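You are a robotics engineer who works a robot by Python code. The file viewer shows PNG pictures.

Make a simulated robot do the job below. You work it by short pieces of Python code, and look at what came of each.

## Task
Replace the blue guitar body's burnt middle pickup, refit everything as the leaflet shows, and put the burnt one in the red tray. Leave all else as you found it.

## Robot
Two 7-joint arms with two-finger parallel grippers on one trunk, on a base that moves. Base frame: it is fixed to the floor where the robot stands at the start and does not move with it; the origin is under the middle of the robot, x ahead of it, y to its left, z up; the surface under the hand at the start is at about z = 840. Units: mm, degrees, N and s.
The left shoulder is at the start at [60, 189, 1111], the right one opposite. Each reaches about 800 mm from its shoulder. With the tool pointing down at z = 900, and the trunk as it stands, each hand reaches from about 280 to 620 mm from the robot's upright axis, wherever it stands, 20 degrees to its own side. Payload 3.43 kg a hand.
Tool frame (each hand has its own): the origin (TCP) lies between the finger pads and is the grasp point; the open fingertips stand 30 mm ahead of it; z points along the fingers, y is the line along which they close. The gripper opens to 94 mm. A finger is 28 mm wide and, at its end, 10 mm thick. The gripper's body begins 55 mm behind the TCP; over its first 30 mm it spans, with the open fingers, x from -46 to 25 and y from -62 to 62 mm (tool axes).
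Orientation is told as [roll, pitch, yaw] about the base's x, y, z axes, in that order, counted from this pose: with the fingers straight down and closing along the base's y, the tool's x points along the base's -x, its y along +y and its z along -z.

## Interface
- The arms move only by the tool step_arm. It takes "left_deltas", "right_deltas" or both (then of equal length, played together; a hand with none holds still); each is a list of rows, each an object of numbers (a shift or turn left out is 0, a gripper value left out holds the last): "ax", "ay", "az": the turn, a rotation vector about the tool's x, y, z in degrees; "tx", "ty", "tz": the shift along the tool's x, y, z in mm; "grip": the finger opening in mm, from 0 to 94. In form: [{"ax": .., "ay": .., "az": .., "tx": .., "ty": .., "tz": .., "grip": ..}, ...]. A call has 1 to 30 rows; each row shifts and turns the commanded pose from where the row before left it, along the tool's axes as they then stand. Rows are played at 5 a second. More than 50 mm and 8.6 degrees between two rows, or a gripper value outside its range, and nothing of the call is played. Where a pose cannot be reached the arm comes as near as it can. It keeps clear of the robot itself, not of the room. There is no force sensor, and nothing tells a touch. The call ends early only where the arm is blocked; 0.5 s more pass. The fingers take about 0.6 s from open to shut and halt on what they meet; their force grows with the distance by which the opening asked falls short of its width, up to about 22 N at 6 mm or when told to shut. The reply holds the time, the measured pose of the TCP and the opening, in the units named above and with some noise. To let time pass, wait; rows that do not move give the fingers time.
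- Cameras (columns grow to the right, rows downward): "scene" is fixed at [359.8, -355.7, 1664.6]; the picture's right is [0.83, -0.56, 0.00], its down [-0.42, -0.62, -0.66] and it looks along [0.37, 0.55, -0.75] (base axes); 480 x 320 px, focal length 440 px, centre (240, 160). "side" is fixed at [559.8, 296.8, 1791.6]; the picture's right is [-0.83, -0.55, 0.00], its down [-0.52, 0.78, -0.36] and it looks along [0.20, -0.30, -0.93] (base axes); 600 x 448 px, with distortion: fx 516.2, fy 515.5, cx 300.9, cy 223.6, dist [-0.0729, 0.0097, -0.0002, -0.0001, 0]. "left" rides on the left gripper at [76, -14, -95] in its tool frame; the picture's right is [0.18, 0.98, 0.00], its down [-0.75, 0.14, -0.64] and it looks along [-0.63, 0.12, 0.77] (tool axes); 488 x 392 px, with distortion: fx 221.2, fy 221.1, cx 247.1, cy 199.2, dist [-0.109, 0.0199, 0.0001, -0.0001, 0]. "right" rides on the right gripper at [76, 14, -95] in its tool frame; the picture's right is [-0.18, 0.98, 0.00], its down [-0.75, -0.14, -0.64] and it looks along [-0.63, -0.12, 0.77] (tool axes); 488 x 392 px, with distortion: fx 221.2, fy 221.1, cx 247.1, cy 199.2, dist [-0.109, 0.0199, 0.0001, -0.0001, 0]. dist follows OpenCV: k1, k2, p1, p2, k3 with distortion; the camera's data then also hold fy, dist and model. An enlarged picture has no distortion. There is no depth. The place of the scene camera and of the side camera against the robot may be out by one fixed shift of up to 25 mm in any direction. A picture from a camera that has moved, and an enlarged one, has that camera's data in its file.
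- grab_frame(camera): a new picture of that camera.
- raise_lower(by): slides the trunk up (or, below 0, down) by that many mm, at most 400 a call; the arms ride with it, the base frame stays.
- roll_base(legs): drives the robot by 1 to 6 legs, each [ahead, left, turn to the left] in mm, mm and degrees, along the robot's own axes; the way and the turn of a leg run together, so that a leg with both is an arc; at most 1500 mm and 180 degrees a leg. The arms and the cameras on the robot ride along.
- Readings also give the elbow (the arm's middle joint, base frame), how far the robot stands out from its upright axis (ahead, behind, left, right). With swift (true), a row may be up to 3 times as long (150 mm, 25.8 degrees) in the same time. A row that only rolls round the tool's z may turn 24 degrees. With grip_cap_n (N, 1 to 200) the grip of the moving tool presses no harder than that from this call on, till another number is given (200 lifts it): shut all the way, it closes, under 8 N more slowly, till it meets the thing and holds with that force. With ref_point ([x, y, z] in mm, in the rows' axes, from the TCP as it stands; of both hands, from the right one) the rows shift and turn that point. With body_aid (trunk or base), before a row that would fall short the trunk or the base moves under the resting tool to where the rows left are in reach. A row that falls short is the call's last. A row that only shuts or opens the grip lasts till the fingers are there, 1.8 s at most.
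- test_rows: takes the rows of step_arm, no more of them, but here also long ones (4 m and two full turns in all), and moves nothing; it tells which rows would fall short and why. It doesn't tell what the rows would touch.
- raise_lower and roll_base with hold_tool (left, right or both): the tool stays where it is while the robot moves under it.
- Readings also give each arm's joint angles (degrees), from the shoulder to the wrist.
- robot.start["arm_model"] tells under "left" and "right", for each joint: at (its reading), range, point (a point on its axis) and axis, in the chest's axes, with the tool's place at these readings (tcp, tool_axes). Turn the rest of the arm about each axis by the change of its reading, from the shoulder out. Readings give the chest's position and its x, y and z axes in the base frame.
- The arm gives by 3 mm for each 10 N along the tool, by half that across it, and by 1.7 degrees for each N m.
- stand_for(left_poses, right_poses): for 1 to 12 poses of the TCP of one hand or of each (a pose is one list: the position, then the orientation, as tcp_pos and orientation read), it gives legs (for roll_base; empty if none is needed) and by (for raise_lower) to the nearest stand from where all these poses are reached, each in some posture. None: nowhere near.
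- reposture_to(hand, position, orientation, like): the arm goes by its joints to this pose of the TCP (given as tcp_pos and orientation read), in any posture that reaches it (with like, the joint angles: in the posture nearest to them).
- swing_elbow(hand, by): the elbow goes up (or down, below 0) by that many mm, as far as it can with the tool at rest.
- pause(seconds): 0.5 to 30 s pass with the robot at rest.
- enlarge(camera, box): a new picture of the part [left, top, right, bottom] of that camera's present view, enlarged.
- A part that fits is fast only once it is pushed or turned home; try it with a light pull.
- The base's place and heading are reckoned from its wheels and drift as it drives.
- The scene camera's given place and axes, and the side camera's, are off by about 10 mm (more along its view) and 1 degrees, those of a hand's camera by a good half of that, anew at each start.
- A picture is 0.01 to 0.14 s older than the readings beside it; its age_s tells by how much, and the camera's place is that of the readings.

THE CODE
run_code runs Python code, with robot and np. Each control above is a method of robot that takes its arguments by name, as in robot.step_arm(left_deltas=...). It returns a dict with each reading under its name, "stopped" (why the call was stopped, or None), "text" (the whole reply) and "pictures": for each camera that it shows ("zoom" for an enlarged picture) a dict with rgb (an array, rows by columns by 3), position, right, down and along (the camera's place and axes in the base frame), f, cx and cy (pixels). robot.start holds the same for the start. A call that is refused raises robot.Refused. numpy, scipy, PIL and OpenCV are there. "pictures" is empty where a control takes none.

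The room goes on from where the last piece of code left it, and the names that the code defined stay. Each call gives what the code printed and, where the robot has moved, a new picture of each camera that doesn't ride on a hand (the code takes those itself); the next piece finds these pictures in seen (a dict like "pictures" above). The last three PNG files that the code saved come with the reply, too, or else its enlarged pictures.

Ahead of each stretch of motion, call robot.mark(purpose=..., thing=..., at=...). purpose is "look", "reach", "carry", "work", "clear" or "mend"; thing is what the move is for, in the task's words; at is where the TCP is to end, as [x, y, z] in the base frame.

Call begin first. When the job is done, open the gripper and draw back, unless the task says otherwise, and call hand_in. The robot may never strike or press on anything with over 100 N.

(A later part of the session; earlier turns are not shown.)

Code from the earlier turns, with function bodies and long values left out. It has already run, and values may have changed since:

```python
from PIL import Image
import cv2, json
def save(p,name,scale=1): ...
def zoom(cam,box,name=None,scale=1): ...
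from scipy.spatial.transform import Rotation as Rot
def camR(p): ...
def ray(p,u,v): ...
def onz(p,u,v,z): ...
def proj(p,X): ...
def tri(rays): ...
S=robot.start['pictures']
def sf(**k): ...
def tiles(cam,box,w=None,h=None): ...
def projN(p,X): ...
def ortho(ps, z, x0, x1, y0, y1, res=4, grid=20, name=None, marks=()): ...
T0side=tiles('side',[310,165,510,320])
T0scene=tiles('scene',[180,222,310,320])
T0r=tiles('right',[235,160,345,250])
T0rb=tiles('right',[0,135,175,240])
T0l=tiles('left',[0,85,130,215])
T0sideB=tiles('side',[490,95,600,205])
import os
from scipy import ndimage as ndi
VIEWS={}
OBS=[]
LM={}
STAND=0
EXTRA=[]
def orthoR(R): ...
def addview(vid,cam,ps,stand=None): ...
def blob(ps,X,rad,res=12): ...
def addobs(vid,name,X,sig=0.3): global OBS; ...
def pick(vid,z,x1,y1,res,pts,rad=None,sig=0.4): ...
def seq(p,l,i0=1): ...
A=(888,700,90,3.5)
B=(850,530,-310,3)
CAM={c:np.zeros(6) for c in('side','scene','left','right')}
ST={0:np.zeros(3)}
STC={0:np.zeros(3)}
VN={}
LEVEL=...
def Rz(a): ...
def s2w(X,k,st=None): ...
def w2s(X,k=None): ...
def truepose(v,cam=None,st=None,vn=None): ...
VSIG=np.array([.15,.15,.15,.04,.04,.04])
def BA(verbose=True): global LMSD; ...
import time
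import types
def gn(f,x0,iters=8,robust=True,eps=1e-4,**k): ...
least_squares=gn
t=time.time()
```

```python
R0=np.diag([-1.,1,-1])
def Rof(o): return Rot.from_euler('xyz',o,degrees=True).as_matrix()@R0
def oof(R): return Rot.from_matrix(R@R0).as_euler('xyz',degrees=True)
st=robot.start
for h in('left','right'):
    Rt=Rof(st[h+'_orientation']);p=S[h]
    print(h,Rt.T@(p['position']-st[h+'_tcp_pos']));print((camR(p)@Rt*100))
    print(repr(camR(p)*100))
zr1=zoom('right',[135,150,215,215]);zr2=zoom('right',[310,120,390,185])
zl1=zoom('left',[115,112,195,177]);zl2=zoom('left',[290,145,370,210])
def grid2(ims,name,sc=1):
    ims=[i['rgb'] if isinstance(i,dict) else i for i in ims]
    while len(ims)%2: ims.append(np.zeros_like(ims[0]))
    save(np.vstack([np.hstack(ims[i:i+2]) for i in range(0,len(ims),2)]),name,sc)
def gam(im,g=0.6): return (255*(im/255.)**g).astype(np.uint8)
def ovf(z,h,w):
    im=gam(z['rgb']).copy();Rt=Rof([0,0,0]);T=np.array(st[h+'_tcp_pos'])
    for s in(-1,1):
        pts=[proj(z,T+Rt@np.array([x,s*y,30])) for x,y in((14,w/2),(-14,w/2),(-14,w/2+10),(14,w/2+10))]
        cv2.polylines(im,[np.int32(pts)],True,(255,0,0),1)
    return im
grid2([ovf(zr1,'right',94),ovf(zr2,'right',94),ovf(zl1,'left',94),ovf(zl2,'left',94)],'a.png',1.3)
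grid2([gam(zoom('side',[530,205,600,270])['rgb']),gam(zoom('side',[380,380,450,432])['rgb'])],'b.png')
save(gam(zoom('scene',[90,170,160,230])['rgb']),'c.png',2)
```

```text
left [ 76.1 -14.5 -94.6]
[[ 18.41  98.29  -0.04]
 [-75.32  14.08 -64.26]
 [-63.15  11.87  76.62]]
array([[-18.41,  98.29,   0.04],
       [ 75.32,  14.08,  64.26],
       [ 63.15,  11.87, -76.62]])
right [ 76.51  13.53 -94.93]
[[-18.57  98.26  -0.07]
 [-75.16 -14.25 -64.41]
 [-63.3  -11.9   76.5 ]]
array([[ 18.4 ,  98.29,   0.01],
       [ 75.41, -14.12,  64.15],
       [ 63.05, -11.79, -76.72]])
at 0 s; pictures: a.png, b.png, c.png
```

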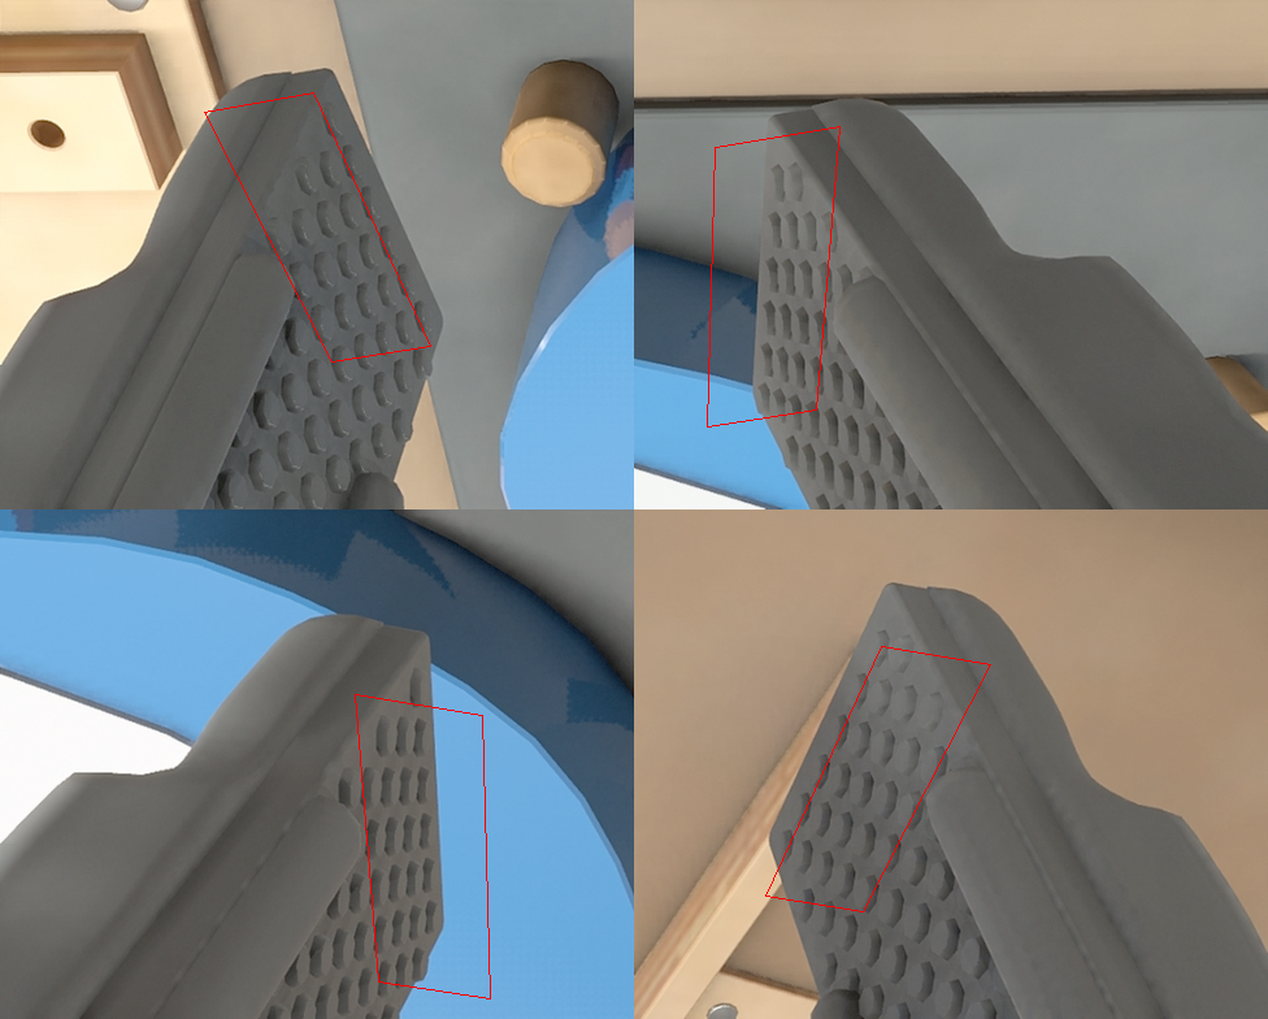

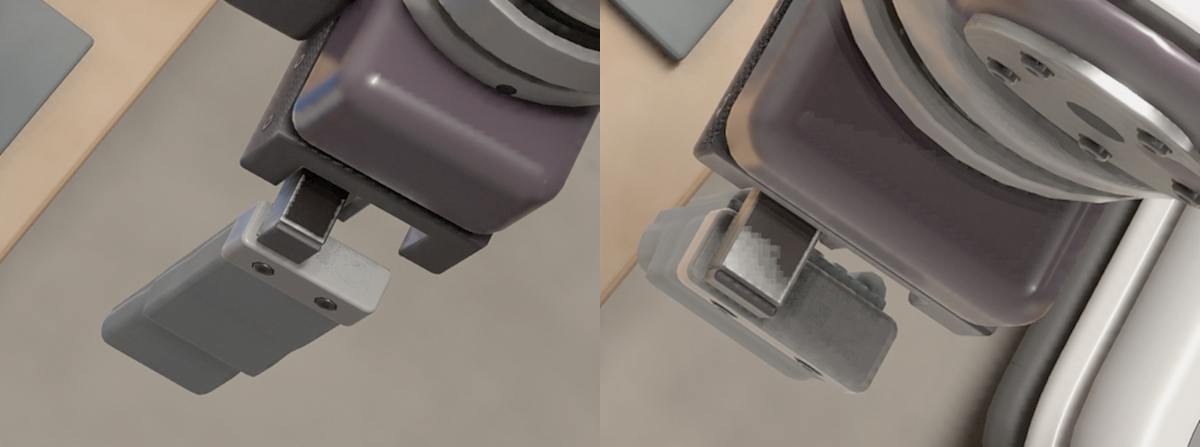

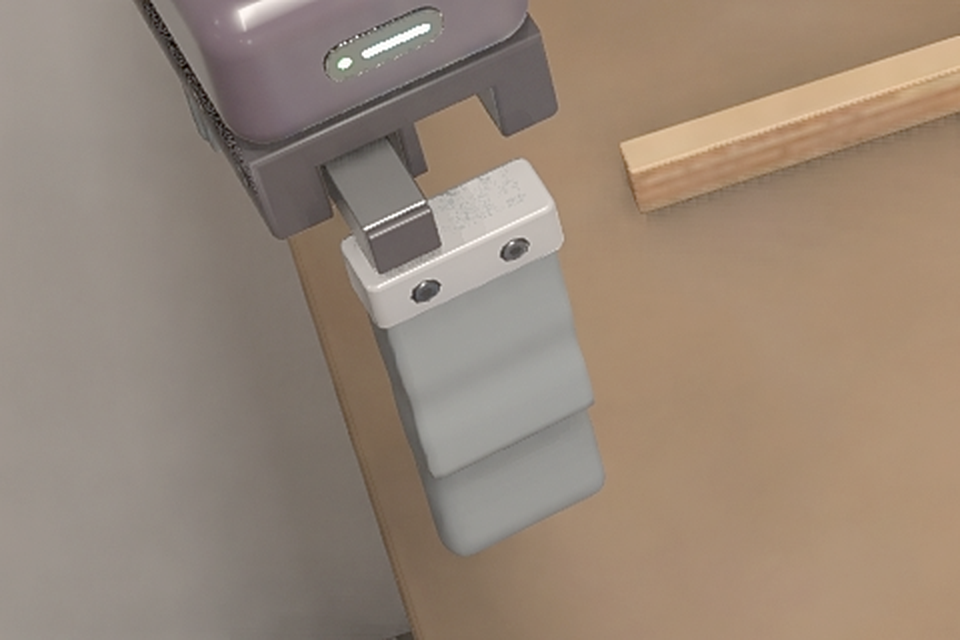

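```python
XP={'fg':np.array([14.,47.5,0])}
def BA(verbose=True,iters=8):
    from collections import Counter
    cnt=Counter(o[1] for o in OBS);lv={n for g in LEVEL for n in g}
    names=[n for n in LM if cnt[n]>=2 or (cnt[n]==1 and n in lv)];cams=list(CAM);sts=[k for k in ST if k];xps=list(XP)
    ni={n:i for i,n in enumerate(names)};ob=[o for o in OBS if o[1] in ni]
    vids=[v for v in VIEWS if VIEWS[v]['cam'] in('left','right') and any(o[0]==v for o in ob)]
    byv={}
    for o in ob: byv.setdefault(o[0],[]).append(o)
    byv={v:(np.array([ni[o[1]] for o in l]),np.array([o[2:] for o in l]),l) for v,l in byv.items()}
    x0=np.concatenate([CAM[c] for c in cams]+[ST[k] for k in sts]+[VN.get(v,np.zeros(6)) for v in vids]+[XP[k] for k in xps]+[LM[n] for n in names])
    def un(x):
        cam={c:x[6*i:6*i+6] for i,c in enumerate(cams)};j=24
        st={0:np.zeros(3)}
        for k in sts: st[k]=x[j:j+3];j+=3
        vn={};xp={}
        for v in vids: vn[v]=x[j:j+6];j+=6
        for k in xps: n=len(XP[k]);xp[k]=x[j:j+n];j+=n
        return cam,st,vn,x[j:].reshape(-1,3),xp
    cache={}
    def tp(v,cam,st,vn):
        V=VIEWS[v];key=(v,cam[V['cam']].tobytes(),st[V['stand']].tobytes(),vn[v].tobytes() if v in vn else 0)
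        if key not in cache: cache[key]=truepose(V,cam,st,vn.get(v))
        return cache[key]
    lev=[[ni[n] for n in g if n in ni] for g in LEVEL]
    def f(x):
        cam,st,vn,P,xp=un(x);r=[]
        for v,(ii,a,_) in byv.items():
            pos,R=tp(v,cam,st,vn);c=(P[ii]-pos)@R.T
            r.append(((c[:,:2]/c[:,2:]-a[:,:2])/a[:,2:]).ravel())
        for c in cams: r.append(cam[c]/(np.array([3,3,3,.5,.5,.5]) if c in('left','right') else np.array([15,15,20,.8,.8,.8])))
        for k in sts: r.append(st[k]/[10,10,1.5])
        for v in vids: r.append(vn[v]/VSIG)
        for ii in lev:
            if len(ii)>1: r.append((P[ii,2]-P[ii,2].mean())/0.15)
        for e in EXTRA: r.append(np.atleast_1d(e(cam,st,lambda n:P[ni[n]],xp)))
        return np.concatenate(r)
    s=gn(f,x0,iters)
    cam,st,vn,P,xp=un(s.x);CAM.update(cam);ST.update(st);VN.update(vn);XP.update(xp)
    for n in names: LM[n]=P[ni[n]].copy()
    r=s.fun;j=0
    sd=np.sqrt(np.diag(np.linalg.inv(s.jac.T@s.jac+1e-6*np.eye(len(x0)))))
    global LMSD
    LMSD=dict(zip(names,un(sd)[3]))
    for v,(ii,a,l) in byv.items():
        rr=r[j:j+2*len(ii)].reshape(-1,2);j+=2*len(ii)
        bad=[(o[1],q.round(1).tolist()) for o,q in zip(l,rr) if np.abs(q).max()>3]
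        if verbose or bad: print(v,len(ii),'rms %.2f'%np.sqrt((rr**2).mean()),bad,vn.get(v,''))
    if verbose:
        for i,c in enumerate(cams): print(c,CAM[c],'+-',sd[6*i:6*i+6])
        print(ST,XP)
        for e in EXTRA: print('extra',np.atleast_1d(e(cam,st,lambda n:P[ni[n]],xp)))
MOUNT={}
for h,s in(('left',1),('right',-1)):
    Rm=orthoR(np.array([[0.1840*s,0.9829,0],[-0.7536,0.1410*s,-0.642],[-0.6310,0.1183*s,0.7667]]))
    MOUNT[h]=(np.array([76.1,-14.*s,-95.]),Rm)
def mount(h,cam=None):
    e=(cam or CAM)[h];p,R=MOUNT[h]
    return p+R.T@e[:3],Rot.from_rotvec(e[3:],degrees=True).as_matrix().T@R
def nrm(z,u,v,sc=1): return np.array([((u+.5)/sc-.5-z['cx'])/z['f'],((v+.5)/sc-.5-z['cy'])/z['f']])
FO=[('right',-1,1,nrm(zr1,331,68,1.3)),('right',-1,-1,nrm(zr1,445,321,1.3)),('right',1,1,nrm(zr2,135,114,1.3)),('right',1,-1,nrm(zr2,119,403,1.3)),
    ('left',-1,1,nrm(zl1,429,122,1.3)),('left',-1,-1,nrm(zl1,444,420,1.3)),('left',1,1,nrm(zl2,255,73,1.3)),('left',1,-1,nrm(zl2,134,330,1.3))]
def exF(cam,st,L,xp):
    r=[];a,b,x0=xp['fg'];m={h:mount(h,cam) for h in('left','right')}
    for h,sy,sx,n in FO:
        p,R=m[h];c=R@(np.array([sx*a+x0,sy*b,30])-p);r+=list((c[:2]/c[2]-n)*c[2]/0.3)
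    return np.array(r+[(a-14)/0.7,(b-47.3)/0.7,x0/0.5])
EXTRA=[exF]
BA()
for n in ['M1','SA','SD','G1','TIP','K1','K2','NP1','H1','NL1']: print(n,LM[n],LMSD.get(n))
```

```text
side0 46 rms 0.36 [] 
scene0 26 rms 0.19 [] 
r0 19 rms 0.27 [] [ 0.01 -0.01 -0.01  0.    0.01 -0.  ]
l0 14 rms 0.30 [] [-0.01  0.    0.   -0.   -0.   -0.  ]
side [-6.6  -4.6  -5.52  0.02 -0.03 -0.19] +- [3.46 3.74 3.18 0.22 0.21 0.13]
scene [  6.59 -12.48 -24.6    0.48   1.04  -0.9 ] +- [3.95 4.21 2.56 0.25 0.25 0.15]
left [ 2.03  3.35  4.04 -0.64 -0.2  -0.29] +- [0.44 0.68 1.47 0.19 0.15 0.09]
right [-3.91  1.68  1.17 -0.15  0.21 -0.11] +- [0.56 0.71 1.5  0.21 0.19 0.11]
{0: array([0., 0., 0.])} {'fg': array([13.89, 47.98,  0.18])}
extra [-0.02 -0.49 -0.09  0.55  0.04  0.89 -0.14 -0.79  0.16 -0.    0.12 -0.   -0.11 -0.43 -0.    0.5  -0.15  0.97  0.36]
M1 [638.54 -40.52 901.99] [1.33 0.66 1.64]
SA [681.07  15.01 895.93] [1.47 0.74 1.65]
SD [ 470.78 -144.02  895.96] [1.14 0.59 1.65]
G1 [ 548.57 -106.74  891.94] [1.2  0.66 1.66]
TIP [524.1  -71.82 916.62] [1.13 0.58 1.64]
K1 [ 503.77 -124.41  912.18] [1.17 0.58 1.62]
K2 [ 484.89 -174.93  912.18] [1.16 0.59 1.62]
NP1 [655.31  44.7  889.79] [1.45 0.69 1.73]
H1 [ 418.45 -350.94  859.14] [1.2  0.8  1.83]
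NL1 [ 401.31 -332.91  845.68] [1.21 0.87 2.  ]
at 0 s; pictures: none, as the robot has not moved
```

```python
def cor(p,cam,stand=None,vn=None):
    v=dict(cam=cam,pos=np.array(p['position'],float),R=orthoR(camR(p)),stand=STAND if stand is None else stand)
    pos,R=truepose(v,vn=vn);q=dict(p);q['position']=pos;q['right'],q['down'],q['along']=R;return q
def corv(vid): 
    V=VIEWS[vid];return [cor(p,V['cam'],V['stand'],VN.get(vid)) for p in V['ps']]
zb=cor(zoom('side',[400,0,480,14]),'side')
b0=onz(zb,767/2,617/2,840);b1=onz(zb,1022/2,364/2,840);print(b0,b1,onz(zb,0,57,840))
for z in(890,900,910,920): print(z,onz(zb,893/2,293/2,z),onz(zb,1161/2,29/2,z),onz(zb,752/2,-2,z))
TS=[cor(p,'side') for p in tiles('side',[270,60,380,165])]
ortho(TS,868,770,950,-350,-150,3,name='a.png')
ortho(corv('side0'),892,440,710,-230,90,3.5,name='b.png')
AM=robot.start['arm_model']
def fk(h,q):
    m=AM[h];R=np.eye(3);t=np.zeros(3);pts=[]
    for i in range(7):
        a=np.array(m['axis'][i]);p=np.array(m['point'][i]);pts.append(R@p+t)
        Ri=Rot.from_rotvec(a/np.linalg.norm(a)*np.radians(q[i]-m['at'][i])).as_matrix()
        t=t+R@(p-Ri@p);R=R@Ri
    return R@np.array(m['tcp'])+t,R@np.array(m['tool_axes']).T,pts
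print(fk('right',AM['right']['at'])[:2])
```

```text
[ 740.67 -603.06  840.  ] [ 730.28 -671.77  840.  ] [ 894.11 -624.91  840.  ]
890 [ 744.67 -622.54  890.  ] [ 734.15 -693.17  890.  ] [ 790.65 -663.4   890.  ]
900 [ 742.71 -612.4   900.  ] [ 732.3  -682.25  900.  ] [ 788.18 -652.81  900.  ]
910 [ 740.75 -602.26  910.  ] [ 730.46 -671.33  910.  ] [ 785.72 -642.22  910.  ]
920 [ 738.79 -592.12  920.  ] [ 728.61 -660.41  920.  ] [ 783.25 -631.63  920.  ]
(array([ 364.5, -190. ,  -93.3]), array([[-1.,  0.,  0.],
       [ 0.,  1., -0.],
       [-0., -0., -1.]]))
at 0 s; pictures: a.png, b.png
```

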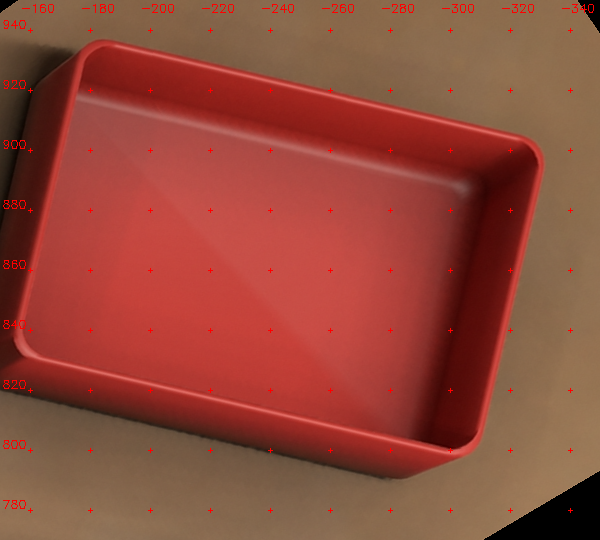

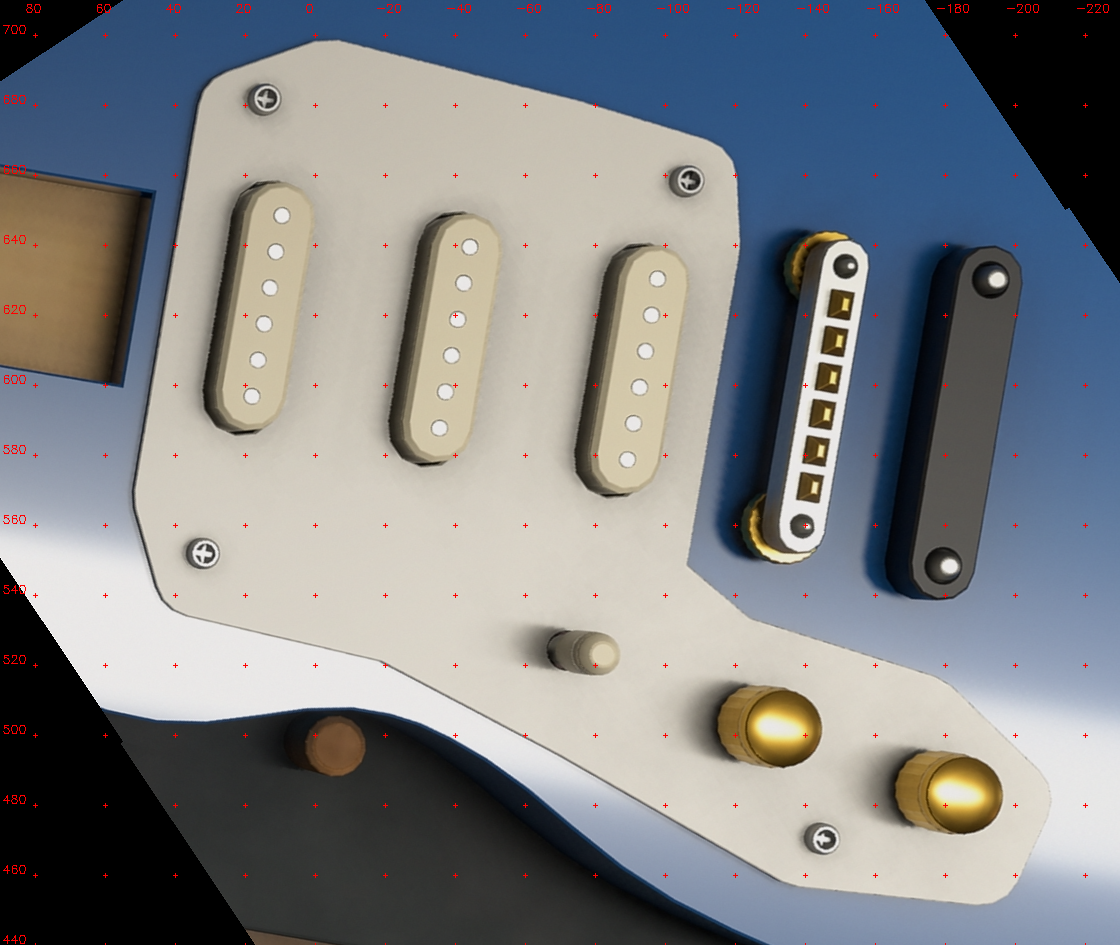

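```python
from scipy.spatial.transform import Slerp
CMD={h:[np.array(robot.start[h+'_tcp_pos'],float),Rof([0,0,0])] for h in('left','right')}
LAST=dict(robot.start);LOG=[]
def Ryaw(y): return Rz(y)@R0
def torows(p,R,poses):
    rows=[]
    for q in poses:
        P,Q=q[0],q[1];t=R.T@(P-p);a=Rot.from_matrix(R.T@Q).as_rotvec(degrees=True)
        row=dict(tx=t[0],ty=t[1],tz=t[2],ax=a[0],ay=a[1],az=a[2])
        if len(q)>2 and q[2] is not None: row['grip']=float(np.clip(q[2],0,94))
        rows.append({k:round(float(v),4) for k,v in row.items()});p,R=P,Q
    return rows
def test(h,pts):
    poses=[(np.array(q[:3],float),Ryaw(q[3])) for q in pts]
    r=robot.test_rows(**{h+'_deltas':torows(*CMD[h],poses)});print(pts[-1],r['text'])
for q in [(260,-189,880,0),(210,-189,880,0),(170,-189,880,0),(60,-360,880,0),(545,-390,880,0),(560,-395,880,0),(485,-175,927,-20),(524,-72,935,60)]:
    test('right',[q])
```

```text
(260, -189, 880, 0) right hand would fall short: row 1 (row 1: the arm would meet the robot's body; short by 12.0 mm and 0.0 degrees; the last pose is in reach with the trunk moved by -50.0 mm; with body_aid the robot looks for a place from which the rows are in reach)
(210, -189, 880, 0) right hand would fall short: row 1 (row 1: the arm would meet the robot's body; short by 53.0 mm and 0.0 degrees; the last pose is in reach with the trunk moved by 100.0 mm; with body_aid the robot looks for a place from which the rows are in reach)
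(170, -189, 880, 0) right hand would fall short: row 1 (row 1: the arm would meet the robot's body; short by 79.0 mm and 0.0 degrees; the last pose is in reach with the trunk moved by 250.0 mm; with body_aid the robot looks for a place from which the rows are in reach)
(60, -360, 880, 0) every row is in reach
(545, -390, 880, 0) every row is in reach
(560, -395, 880, 0) every row is in reach
(485, -175, 927, -20) every row is in reach
(524, -72, 935, 60) every row is in reach
at 0 s; pictures: scene, side
```

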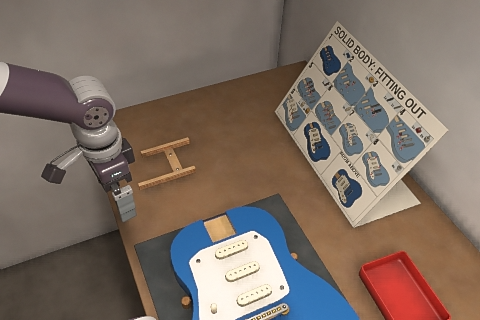

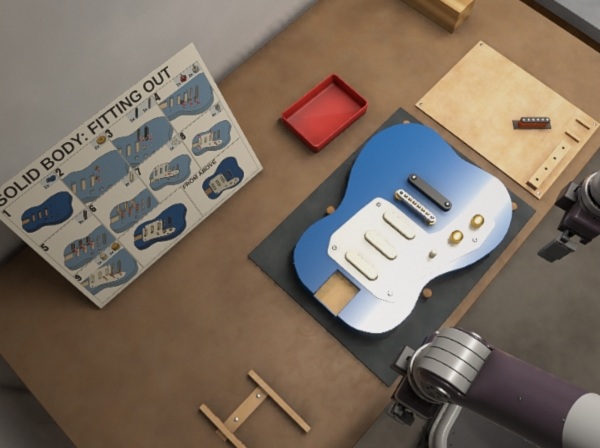

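```python
GRIP={'left':94.,'right':94.}
def path(h,vias,step=40.,ang=7.5,blend=25.,endstep=None,start=None):
    p0,Rs=start or CMD[h]
    P=[np.array(p0,float)];Q=[Rs];G=[GRIP[h]]
    for v in vias:
        P.append(np.array(v[0],float));q=v[1] if len(v)>1 else None
        Q.append(Q[-1] if q is None else (Ryaw(q) if np.isscalar(q) else q));G.append(v[2] if len(v)>2 and v[2] is not None else G[-1])
    n=len(P)-1;us=np.linspace(0,n,200*n+1)
    def lin(u): i=min(int(u),n-1);return P[i]+(P[i+1]-P[i])*(u-i)
    D=np.array([lin(u) for u in us])
    for i in range(1,n):
        la=np.linalg.norm(P[i]-P[i-1]);lb=np.linalg.norm(P[i+1]-P[i])
        if min(la,lb)<1e-3: continue
        r=min(blend,la*.5,lb*.5);ua,ub=i-r/la,i+r/lb;A_,B_=lin(ua),lin(ub);k=np.where((us>ua)&(us<ub))[0]
        t=np.where(us[k]<i,.5*(us[k]-ua)/(i-ua),.5+.5*(us[k]-i)/(ub-i))[:,None]
        D[k]=(1-t)**2*A_+2*t*(1-t)*P[i]+t*t*B_
    sl=Slerp(np.arange(n+1),Rot.from_matrix(np.array(Q)));RR=sl(us)
    dp=np.linalg.norm(np.diff(D,axis=0),axis=1);da=np.degrees((RR[:-1].inv()*RR[1:]).magnitude())
    cum=np.r_[0,np.cumsum(dp)];mid=(cum[1:]+cum[:-1])/2
    e=endstep or step*.35
    lim=np.minimum(step,np.minimum(step*.4+mid*.9,e+(cum[-1]-mid)*.55))
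    s=np.r_[0,np.cumsum(np.maximum(np.maximum(dp/lim,da/ang),1e-9))]
    N=max(1,int(np.ceil(s[-1]-1e-6)));out=[]
    for k in range(1,N+1):
        u=np.interp(s[-1]*k/N,s,us) if k<N else n
        g=np.interp(u,np.arange(n+1),G)
        out.append((np.array([np.interp(u,us,D[:,j]) for j in range(3)]),sl(u).as_matrix(),g if len(set(G))>1 else None))
    return out
def meas(h,r=None):
    r=r or LAST;return np.array(r[h+'_tcp_pos'],float),Rof(r[h+'_orientation'])
def play(h,poses,quiet=False,**kw):
    global LAST
    for i in range(0,len(poses),30):
        ch=poses[i:i+30]
        r=robot.step_arm(**{h+'_deltas':torows(*CMD[h],ch)},**kw);LAST=r;LOG.append({k:v for k,v in r.items() if k!='pictures'})
        CMD[h]=[ch[-1][0].copy(),ch[-1][1].copy()]
        for q in ch:
            if len(q)>2 and q[2] is not None: GRIP[h]=q[2]
        if r['stopped'] or 'short' in r['text']:
            print(r['text']);raise RuntimeError('stopped')
    if not quiet: rep(h)
    return r
def rep(h):
    p,R=meas(h);print('t',LAST['t'],h,'pos',p,'err',p-CMD[h][0],'ori',LAST[h+'_orientation'],'cmd',oof(CMD[h][1]),'w',LAST[h+'_gripper_width'],'q',LAST[h+'_joint angles'])
def move(h,vias,quiet=False,cap=None,**k):
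    return play(h,path(h,vias,**k),quiet,**({'grip_cap_n':cap} if cap else {}))
def grip(h,g,cap=None):
    return play(h,[(CMD[h][0],CMD[h][1],g)],**({'grip_cap_n':cap} if cap else {}))
def frame(h): return robot.grab_frame(camera=h)['pictures'][h]
def toolfromcam(p,h):
    pm,Rm=MOUNT[h];Rt=orthoR(camR(p)).T@Rm;return np.array(p['position'])-Rt@pm,Rt
def mark(purpose,thing,at): robot.mark(purpose=purpose,thing=thing,at=[round(float(a),1) for a in at])
k2=LM['K2'].copy()
mark('reach','outer knob',[k2[0],k2[1],928])
r=move('right',[([k2[0]-10,k2[1],975],-20,44),([k2[0],k2[1],955],-20,40)])
print(r['text']);print(r['pictures'].keys())
f=frame('right');save(f,'a.png',2);p,R=toolfromcam(f,'right');print(p,oof(R))
```

```text
t 2.5 right pos [ 481.  -175.2  954.9] err [-3.89 -0.27 -0.1 ] ori [0.1, 0.1, -19.8] cmd [  0.   0. -20.] w 40.4 q [-1.7, 29.0, 15.3, 93.7, 0.4, 42.1, 21.3]
t: 2.5
left_tcp_pos: [462.0, 168.4, 1051.4]
left_orientation: [0.0, 0.0, 0.0]
left_gripper_width: 94.1
left_joint angles: [-2.9, 19.8, 8.4, 96.8, 0.0, 55.1, 2.9]
left_elbow: [219.1, 182.4, 1381.5]
right_tcp_pos: [481.0, -175.2, 954.9]
right_orientation: [0.1, 0.1, -19.8]
right_gripper_width: 40.4
right_joint angles: [-1.7, 29.0, 15.3, 93.7, 0.4, 42.1, 21.3]
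right_elbow: [272.0, -181.0, 1342.9]
right joints allow a turn about the tool's z of: [150.0, -190.0]
trunk travel left (down, up): [-683.0, 307.0]
robot x, y, heading: [0.7, 0.4, -0.1]
stands out: [530.0, 230.0, 258.0, 256.0]
chest position: [2.4, 0.7, 1110.8]
chest axes: [[1.0, 0.0, -0.0018], [0.0, 1.0, 0.0], [0.0018, 0.0, 1.0]]
dict_keys([])
[ 481.22 -175.91  956.03] [  0.21   0.17 -19.79]
at 3 s; pictures: scene, side, a.png
```

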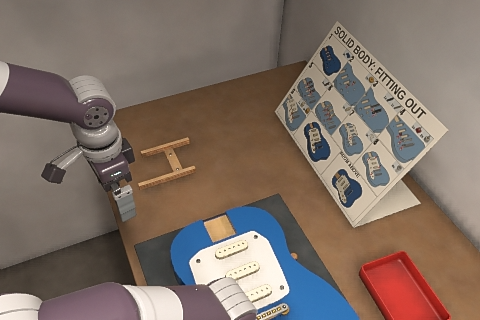

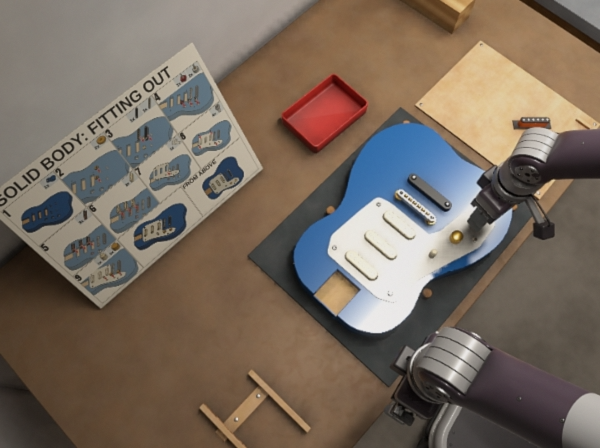

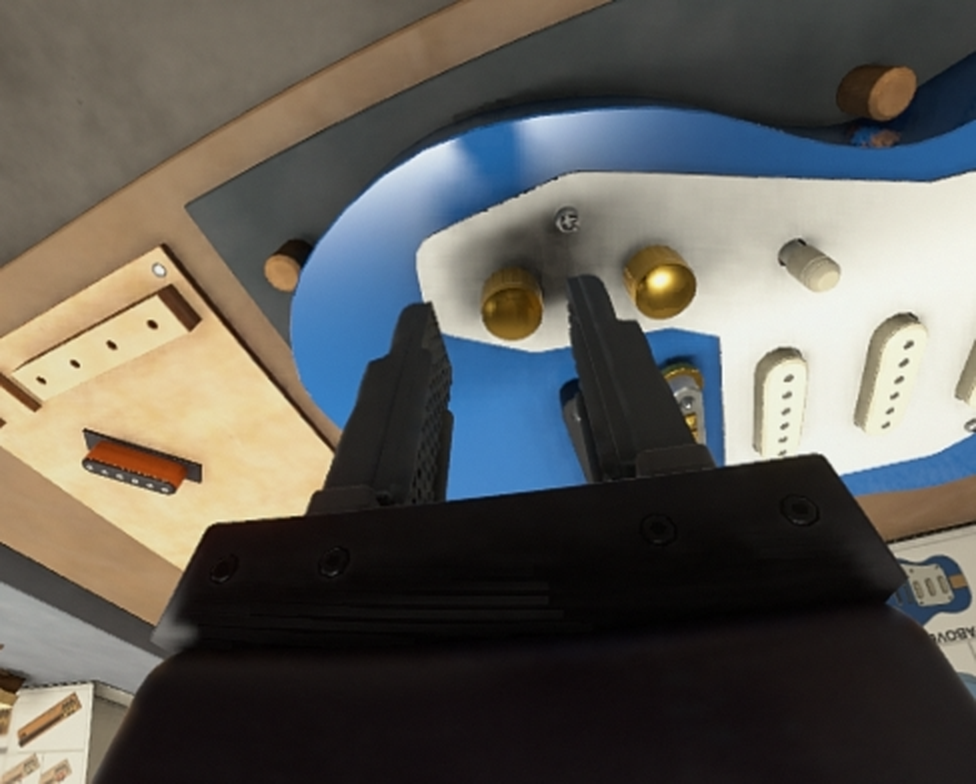

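```python
for i in range(3):
    f=frame('right');p,R=toolfromcam(f,'right');print(p,oof(R),f['age_s'])
q=LAST['right_joint angles'];pp,RR,_=fk('right',q);Rc=np.array(LAST['chest axes']).T;print('fk',Rc@pp+LAST['chest position'],oof(Rc@RR))
q=robot.start['right_joint angles'];pp,RR,_=fk('right',q);Rc=np.array(robot.start['chest axes']).T;print('fk0',Rc@pp+robot.start['chest position'],oof(Rc@RR))
def zat(cam,X,mag=6,stand=None):
    W,H={'side':(600,448),'scene':(480,320)}.get(cam,(488,392))
    f=cor(frame(cam),cam);u,v=proj(f,X);w,h=W/mag,H/mag
    u0=np.clip(u-w/2,0,W-w);v0=np.clip(v-h/2,0,H-h)
    return zoom(cam,[int(u0),int(v0),int(u0+w),int(v0+h)])
def look(vid,cam,Xs,mag=4):
    f=frame(cam);fc=cor(f,cam);H,W=f['rgb'].shape[:2];ps=[];w,h=W/mag,H/mag
    for X in Xs:
        X=LM[X] if isinstance(X,str) else np.array(X,float)
        if any((lambda q:40<q[0]<W-40 and 40<q[1]<H-40)(proj(cor(p,cam),X)) for p in ps): continue
        u,v=proj(fc,X)
        if not(-5<u<W+5 and -5<v<H+5): continue
        u0=np.clip(u-w/2,0,W-w);v0=np.clip(v-h/2,0,H-h)
        ps.append(zoom(cam,[int(u0),int(v0),int(u0+w),int(v0+h)]))
    addview(vid,cam,ps);VIEWS[vid]['full']=f;return ps
def addobs_w(vid,name,Xw,sig):
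    V=VIEWS[vid];pos,R=truepose(V,vn=VN.get(vid));c=R@(np.array(Xw,float)-pos)
    global OBS
    OBS=[o for o in OBS if not(o[0]==vid and o[1]==name)]
    OBS.append((vid,name,c[0]/c[2],c[1]/c[2],sig/np.linalg.norm(c)));LM.setdefault(name,np.array(Xw,float))
def patches(vid,names,name,half=8,res=12,cols=6,g=0.8):
    ps=corv(vid);ims=[]
    for n in names:
        X=LM[n] if isinstance(n,str) else np.array(n,float)
        im=gam(ortho(ps,X[2],X[0]-half,X[0]+half,X[1]-half,X[1]+half,res,grid=0),g).copy();N=int(2*half*res);im=cv2.resize(im,(N,N))
        for k in range(-int(half),int(half)+1):
            c=int(N/2+k*res);l=8 if k%5==0 else 4
            cv2.line(im,(c,N-1),(c,N-l),(255,0,0),1);cv2.line(im,(0,c),(l,c),(255,0,0),1)
        cv2.drawMarker(im,(N//2,N//2),(255,0,0),0,9,1);cv2.putText(im,n if isinstance(n,str) else '',(12,14),0,.5,(255,0,0),1);ims.append(im)
    while len(ims)%cols: ims.append(np.zeros_like(ims[0]))
    out=np.vstack([np.hstack(ims[i:i+cols]) for i in range(0,len(ims),cols)])
    if name: save(out,name)
    return out
def auto(vid,names,rad=2.3,sig=0.12,tol=2.5):
    ps=corv(vid);ok=[]
    for n in names:
        try: b=blob(ps,LM[n],rad)
        except Exception as e: b=None
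        if b is not None and np.linalg.norm(b[0]-LM[n])<tol:
            b2=blob(ps,b[0],rad) or b
            addobs_w(vid,n,b2[0],sig);ok.append((n,(b2[0]-LM[n])[:2].round(2).tolist(),round(b2[1],2)))
    print(vid,ok)
nm=['B6','B5','B4','B3','M6','M5','M4','M3','M2','H1','H2','H3','H4','P1','P3','P6','SD','G1','G2','G3','TIP','K1','K2','NL1']
look('r1','right',nm)
patches('r1',nm,'a.png');
```

```text
[ 481.22 -175.91  956.03] [  0.21   0.17 -19.79] 0.033
[ 481.22 -175.91  956.03] [  0.21   0.17 -19.79] 0.033
[ 481.22 -175.91  956.03] [  0.21   0.17 -19.79] 0.033
fk [ 479.6  -174.67  956.48] [  0.2    0.22 -19.9 ]
fk0 [ 366.14 -189.23 1016.64] [ 0.    0.01 -0.  ]
at 3 s; pictures: a.png
```

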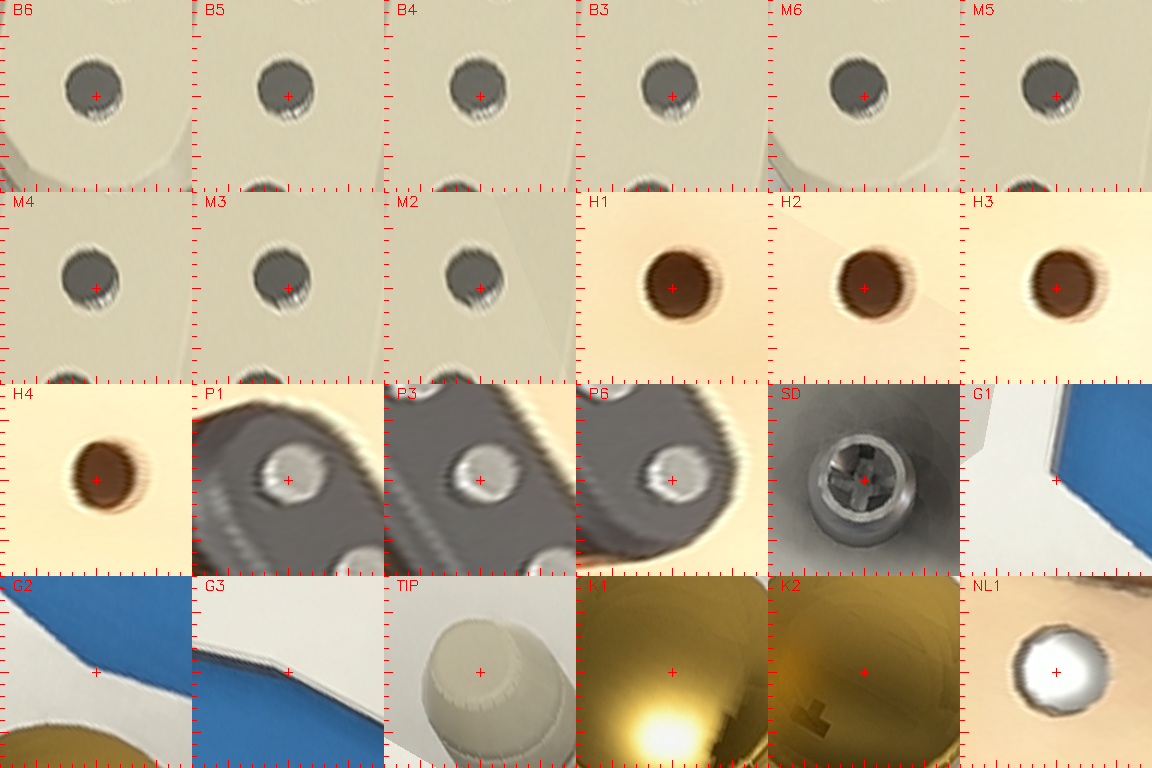

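```python
def pp(vid,d,sig=0.2,half=8,res=12):
    # offsets picked in patch pixels (col,row) within a 192px patch
    for n,(c,r) in d.items():
        X=LM[n]+np.array([(half*res-r)/res,(half*res-c)/res,0]);addobs_w(vid,n,X,sig)
auto('r1',['B6','B5','B4','B3','M6','M5','M4','M3','M2','P1','P3','P6'])
auto('r1',['H1','H2','H3','H4'],rad=2.9,sig=0.3)
pp('r1',dict(SD=(94,93),G1=(93,88),G2=(90,89)));pp('r1',dict(TIP=(91,85),G3=(82,86),NL1=(101,95)),sig=0.4)
BA()
for n in ['M1','SA','SD','G1','TIP','K1','K2','NP1','H1','NL1']: print(n,LM[n],LMSD.get(n))
zz=[zat('right',LM[n]-[0,0,8],5) for n in('K2','K1','TIP')]
def circ(im,p,C,r,col=(255,0,0)):
    pts=[proj(p,np.array(C)+[r*np.cos(a),r*np.sin(a),0]) for a in np.linspace(0,2*np.pi,40)]
    cv2.polylines(im,[np.int32(np.round(np.array(pts)*8))],True,col,1,cv2.LINE_AA,3)
ims=[]
for z,n,r in zip(zz,('K2','K1','TIP'),(11,11,5.7)):
    im=gam(z['rgb'],.7).copy();c=cor(z,'right')
    for zc in(894,909): circ(im,c,[*LM[n][:2],zc],r)
    ims.append(im)
grid2(ims,'a.png',1.3)
```

```text
r1 [('B6', [0.67, 0.24], np.float64(2.31)), ('B5', [0.74, 0.24], np.float64(2.3)), ('B4', [0.81, 0.2], np.float64(2.31)), ('B3', [0.84, 0.23], np.float64(2.31)), ('M6', [0.81, 0.6], np.float64(2.3)), ('M5', [0.87, 0.58], np.float64(2.3)), ('M4', [0.91, 0.58], np.float64(2.3)), ('M3', [0.98, 0.62], np.float64(2.3)), ('M2', [1.0, 0.56], np.float64(2.31)), ('P1', [0.5, -0.49], np.float64(2.47)), ('P3', [0.49, -0.53], np.float64(2.45)), ('P6', [0.44, -0.56], np.float64(2.41))]
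r1 [('H1', [0.26, -0.54], np.float64(2.86)), ('H2', [0.31, -0.63], np.float64(2.85)), ('H3', [0.33, -0.65], np.float64(2.81)), ('H4', [0.38, -0.7], np.float64(2.8))]
side0 46 rms 0.38 [] 
scene0 26 rms 0.19 [] 
r0 19 rms 0.31 [] [ 0.01  0.03 -0.02 -0.01  0.01 -0.02]
l0 14 rms 0.29 [] [-0.01  0.01  0.   -0.   -0.   -0.  ]
r1 22 rms 0.19 [] [-0.01 -0.05  0.02  0.01 -0.01  0.01]
side [-4.68 -3.21 -7.22  0.12 -0.16 -0.17] +- [2.3  2.15 1.95 0.12 0.13 0.09]
scene [  7.55 -13.43 -25.75   0.46   0.99  -0.89] +- [3.59 3.45 1.5  0.21 0.22 0.14]
left [ 2.21  3.26  4.1  -0.69 -0.26 -0.35] +- [0.32 0.6  1.24 0.15 0.1  0.07]
right [-3.77  1.19  1.27 -0.34  0.17 -0.14] +- [0.31 0.53 1.23 0.11 0.09 0.08]
{0: array([0., 0., 0.])} {'fg': array([13.9 , 47.94,  0.15])}
extra [-0.11 -0.51 -0.07  0.44  0.17  1.01 -0.08 -0.66  0.22 -0.12  0.21 -0.14 -0.12 -0.39 -0.07  0.56 -0.15  0.91  0.31]
M1 [638.74 -40.59 902.45] [1.   0.39 1.32]
SA [681.3   14.99 896.41] [1.14 0.53 1.34]
SD [ 470.89 -143.97  896.44] [0.76 0.34 1.34]
G1 [ 548.72 -106.78  892.54] [0.87 0.35 1.32]
TIP [524.29 -71.89 917.06] [0.83 0.33 1.29]
K1 [ 503.88 -124.52  912.6 ] [0.85 0.44 1.32]
K2 [ 485.01 -175.03  912.61] [0.81 0.48 1.32]
NP1 [655.51  44.72 890.24] [1.13 0.52 1.45]
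H1 [ 418.81 -350.88  859.86] [0.71 0.51 1.22]
NL1 [ 401.65 -332.81  846.43] [0.72 0.62 1.3 ]
at 3 s; pictures: a.png
```

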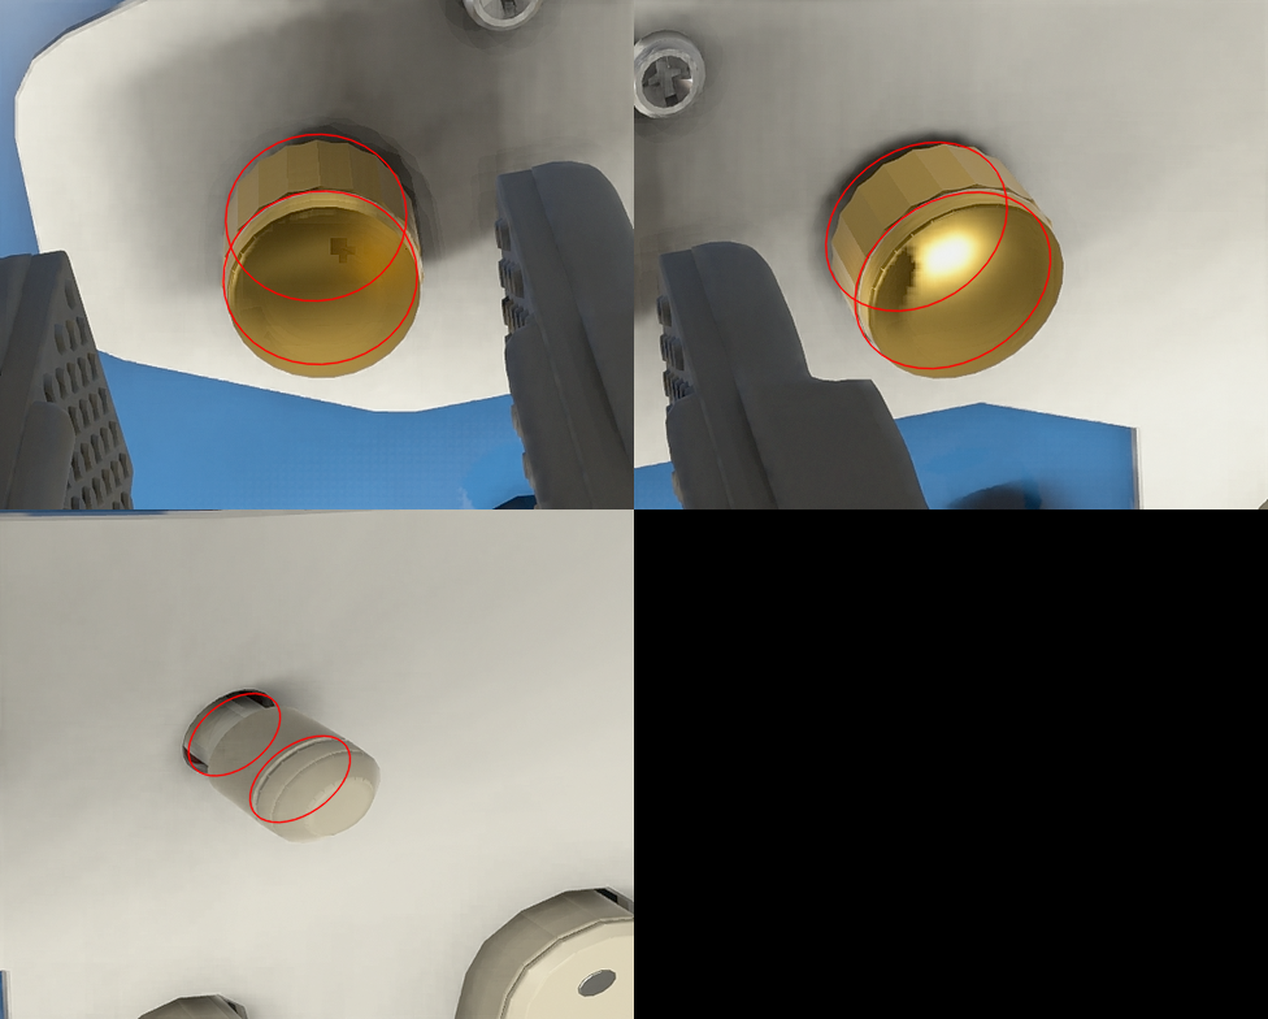

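```python
def camtool(h):
    return toolfromcam(frame(h),h)
def sync(h,rot=True):
    p,R=camtool(h);print('sync',h,p,'d',p-CMD[h][0],oof(R),'cmd',oof(CMD[h][1]));CMD[h][0]=p
    if rot: CMD[h][1]=R
def where(h):
    p,R=camtool(h);print('cam-pose',h,p,'d',p-CMD[h][0],oof(R));return p,R
sync('right',False)
k2=np.array([485.0,-174.8,928.])
move('right',[([k2[0],k2[1],945],-20,34),(k2,-20,34)],step=15,endstep=5,blend=6)
where('right')
z1=zat('right',[485,-175,905],3)
grip('right',0);where('right')
z2=zat('right',[485,-175,905],3)
grid2([gam(z1['rgb']),gam(z2['rgb'])],'a.png',1.3)
```

```text
sync right [ 481.22 -175.91  956.03] d [-3.66 -0.99  1.03] [  0.21   0.17 -19.79] cmd [  0.   0. -20.]
t 3.6 right pos [ 487.6 -173.3  928.2] err [2.6 1.5 0.2] ori [0.1, 0.2, -19.8] cmd [  0.   0. -20.] w 33.4 q [-2.0, 32.6, 16.6, 92.0, 0.4, 39.0, 21.5]
cam-pose right [ 486.56 -173.47  927.96] d [ 1.56  1.33 -0.04] [  0.15   0.3  -19.83]
t 4.2 right pos [ 487.3 -173.3  928.5] err [2.3 1.5 0.5] ori [-0.1, -0.2, -19.9] cmd [  0.   0. -20.] w 21.6 q [-2.2, 32.3, 16.7, 92.2, -0.3, 38.5, 22.3]
cam-pose right [ 485.3  -173.65  927.5 ] d [ 0.3   1.15 -0.5 ] [ -0.15  -0.12 -19.88]
at 4 s; pictures: scene, side, a.png
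```

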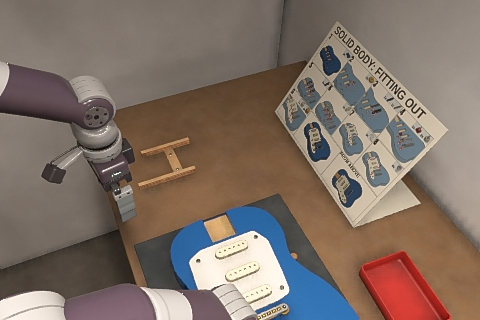

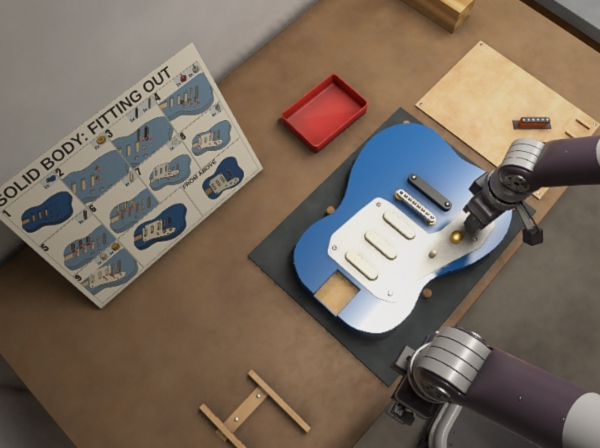

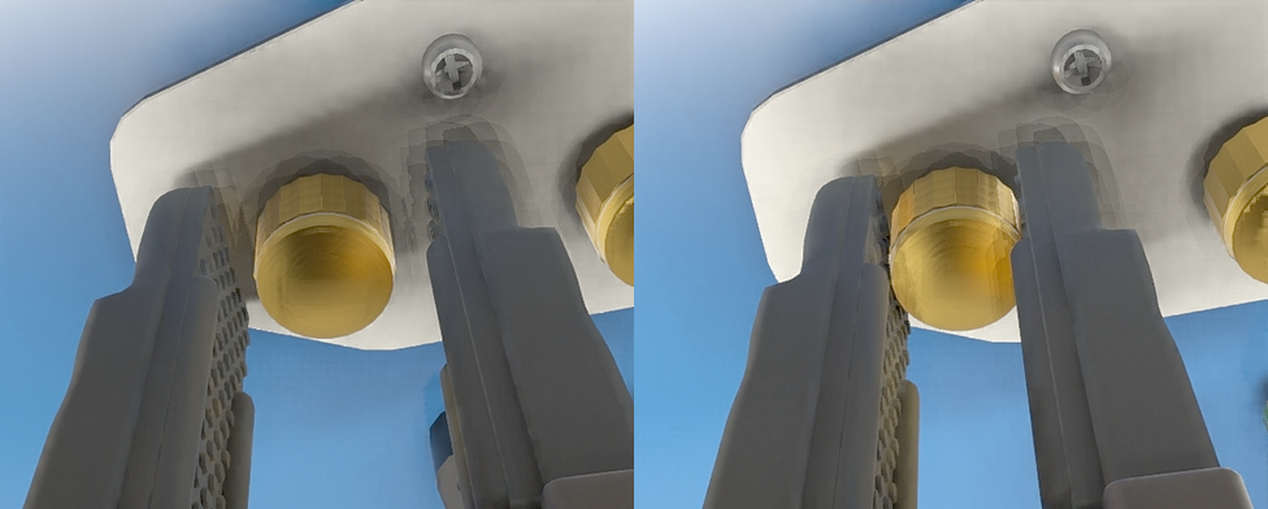

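```python
look('r2','right',['B6','B5','B4','B3','M6','M5','M4','M3','M2','H1','H2','H3','H4','P1','P3','P6','SD','G1'])
auto('r2',['B6','B5','B4','B3','M6','M5','M4','M3','M2','P1','P3','P6'],tol=4)
CMD['right'][0]=CMD['right'][0]+[1.5,1.2,0]
mark('work','outer knob',[485,-174.8,960])
move('right',[([485,-174.8,931],-20),([485,-174.8,960],-20)],step=8,endstep=8,blend=1)
where('right')
z2=zat('right',[485,-175,915],3)
grid2([gam(z2['rgb']),gam(zat('right',[485,-175,895],6)['rgb'])],'a.png',1.3)
```

```text
r2 [('B6', [-1.8, 0.12], np.float64(2.29)), ('B5', [-1.85, 0.11], np.float64(2.3)), ('B4', [-1.9, 0.13], np.float64(2.29)), ('M6', [-1.85, -0.29], np.float64(2.28)), ('M5', [-1.96, -0.31], np.float64(2.29)), ('M4', [-2.04, -0.31], np.float64(2.27)), ('M3', [-2.13, -0.35], np.float64(2.29)), ('M2', [-2.25, -0.37], np.float64(2.31)), ('P1', [-1.44, 0.91], np.float64(2.49)), ('P3', [-1.46, 0.92], np.float64(2.48)), ('P6', [-1.44, 0.8], np.float64(2.45))]
t 5.8 right pos [ 484.9 -174.5  960. ] err [-0.1  0.3  0. ] ori [0.0, -0.2, -20.0] cmd [  0.   0. -20.] w 21.5 q [-1.9, 28.9, 15.0, 92.9, -0.1, 42.9, 21.8]
cam-pose right [ 485.57 -174.95  961.23] d [ 0.57 -0.15  1.23] [ -0.03  -0.17 -19.85]
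at 6 s; pictures: scene, side, a.png
```

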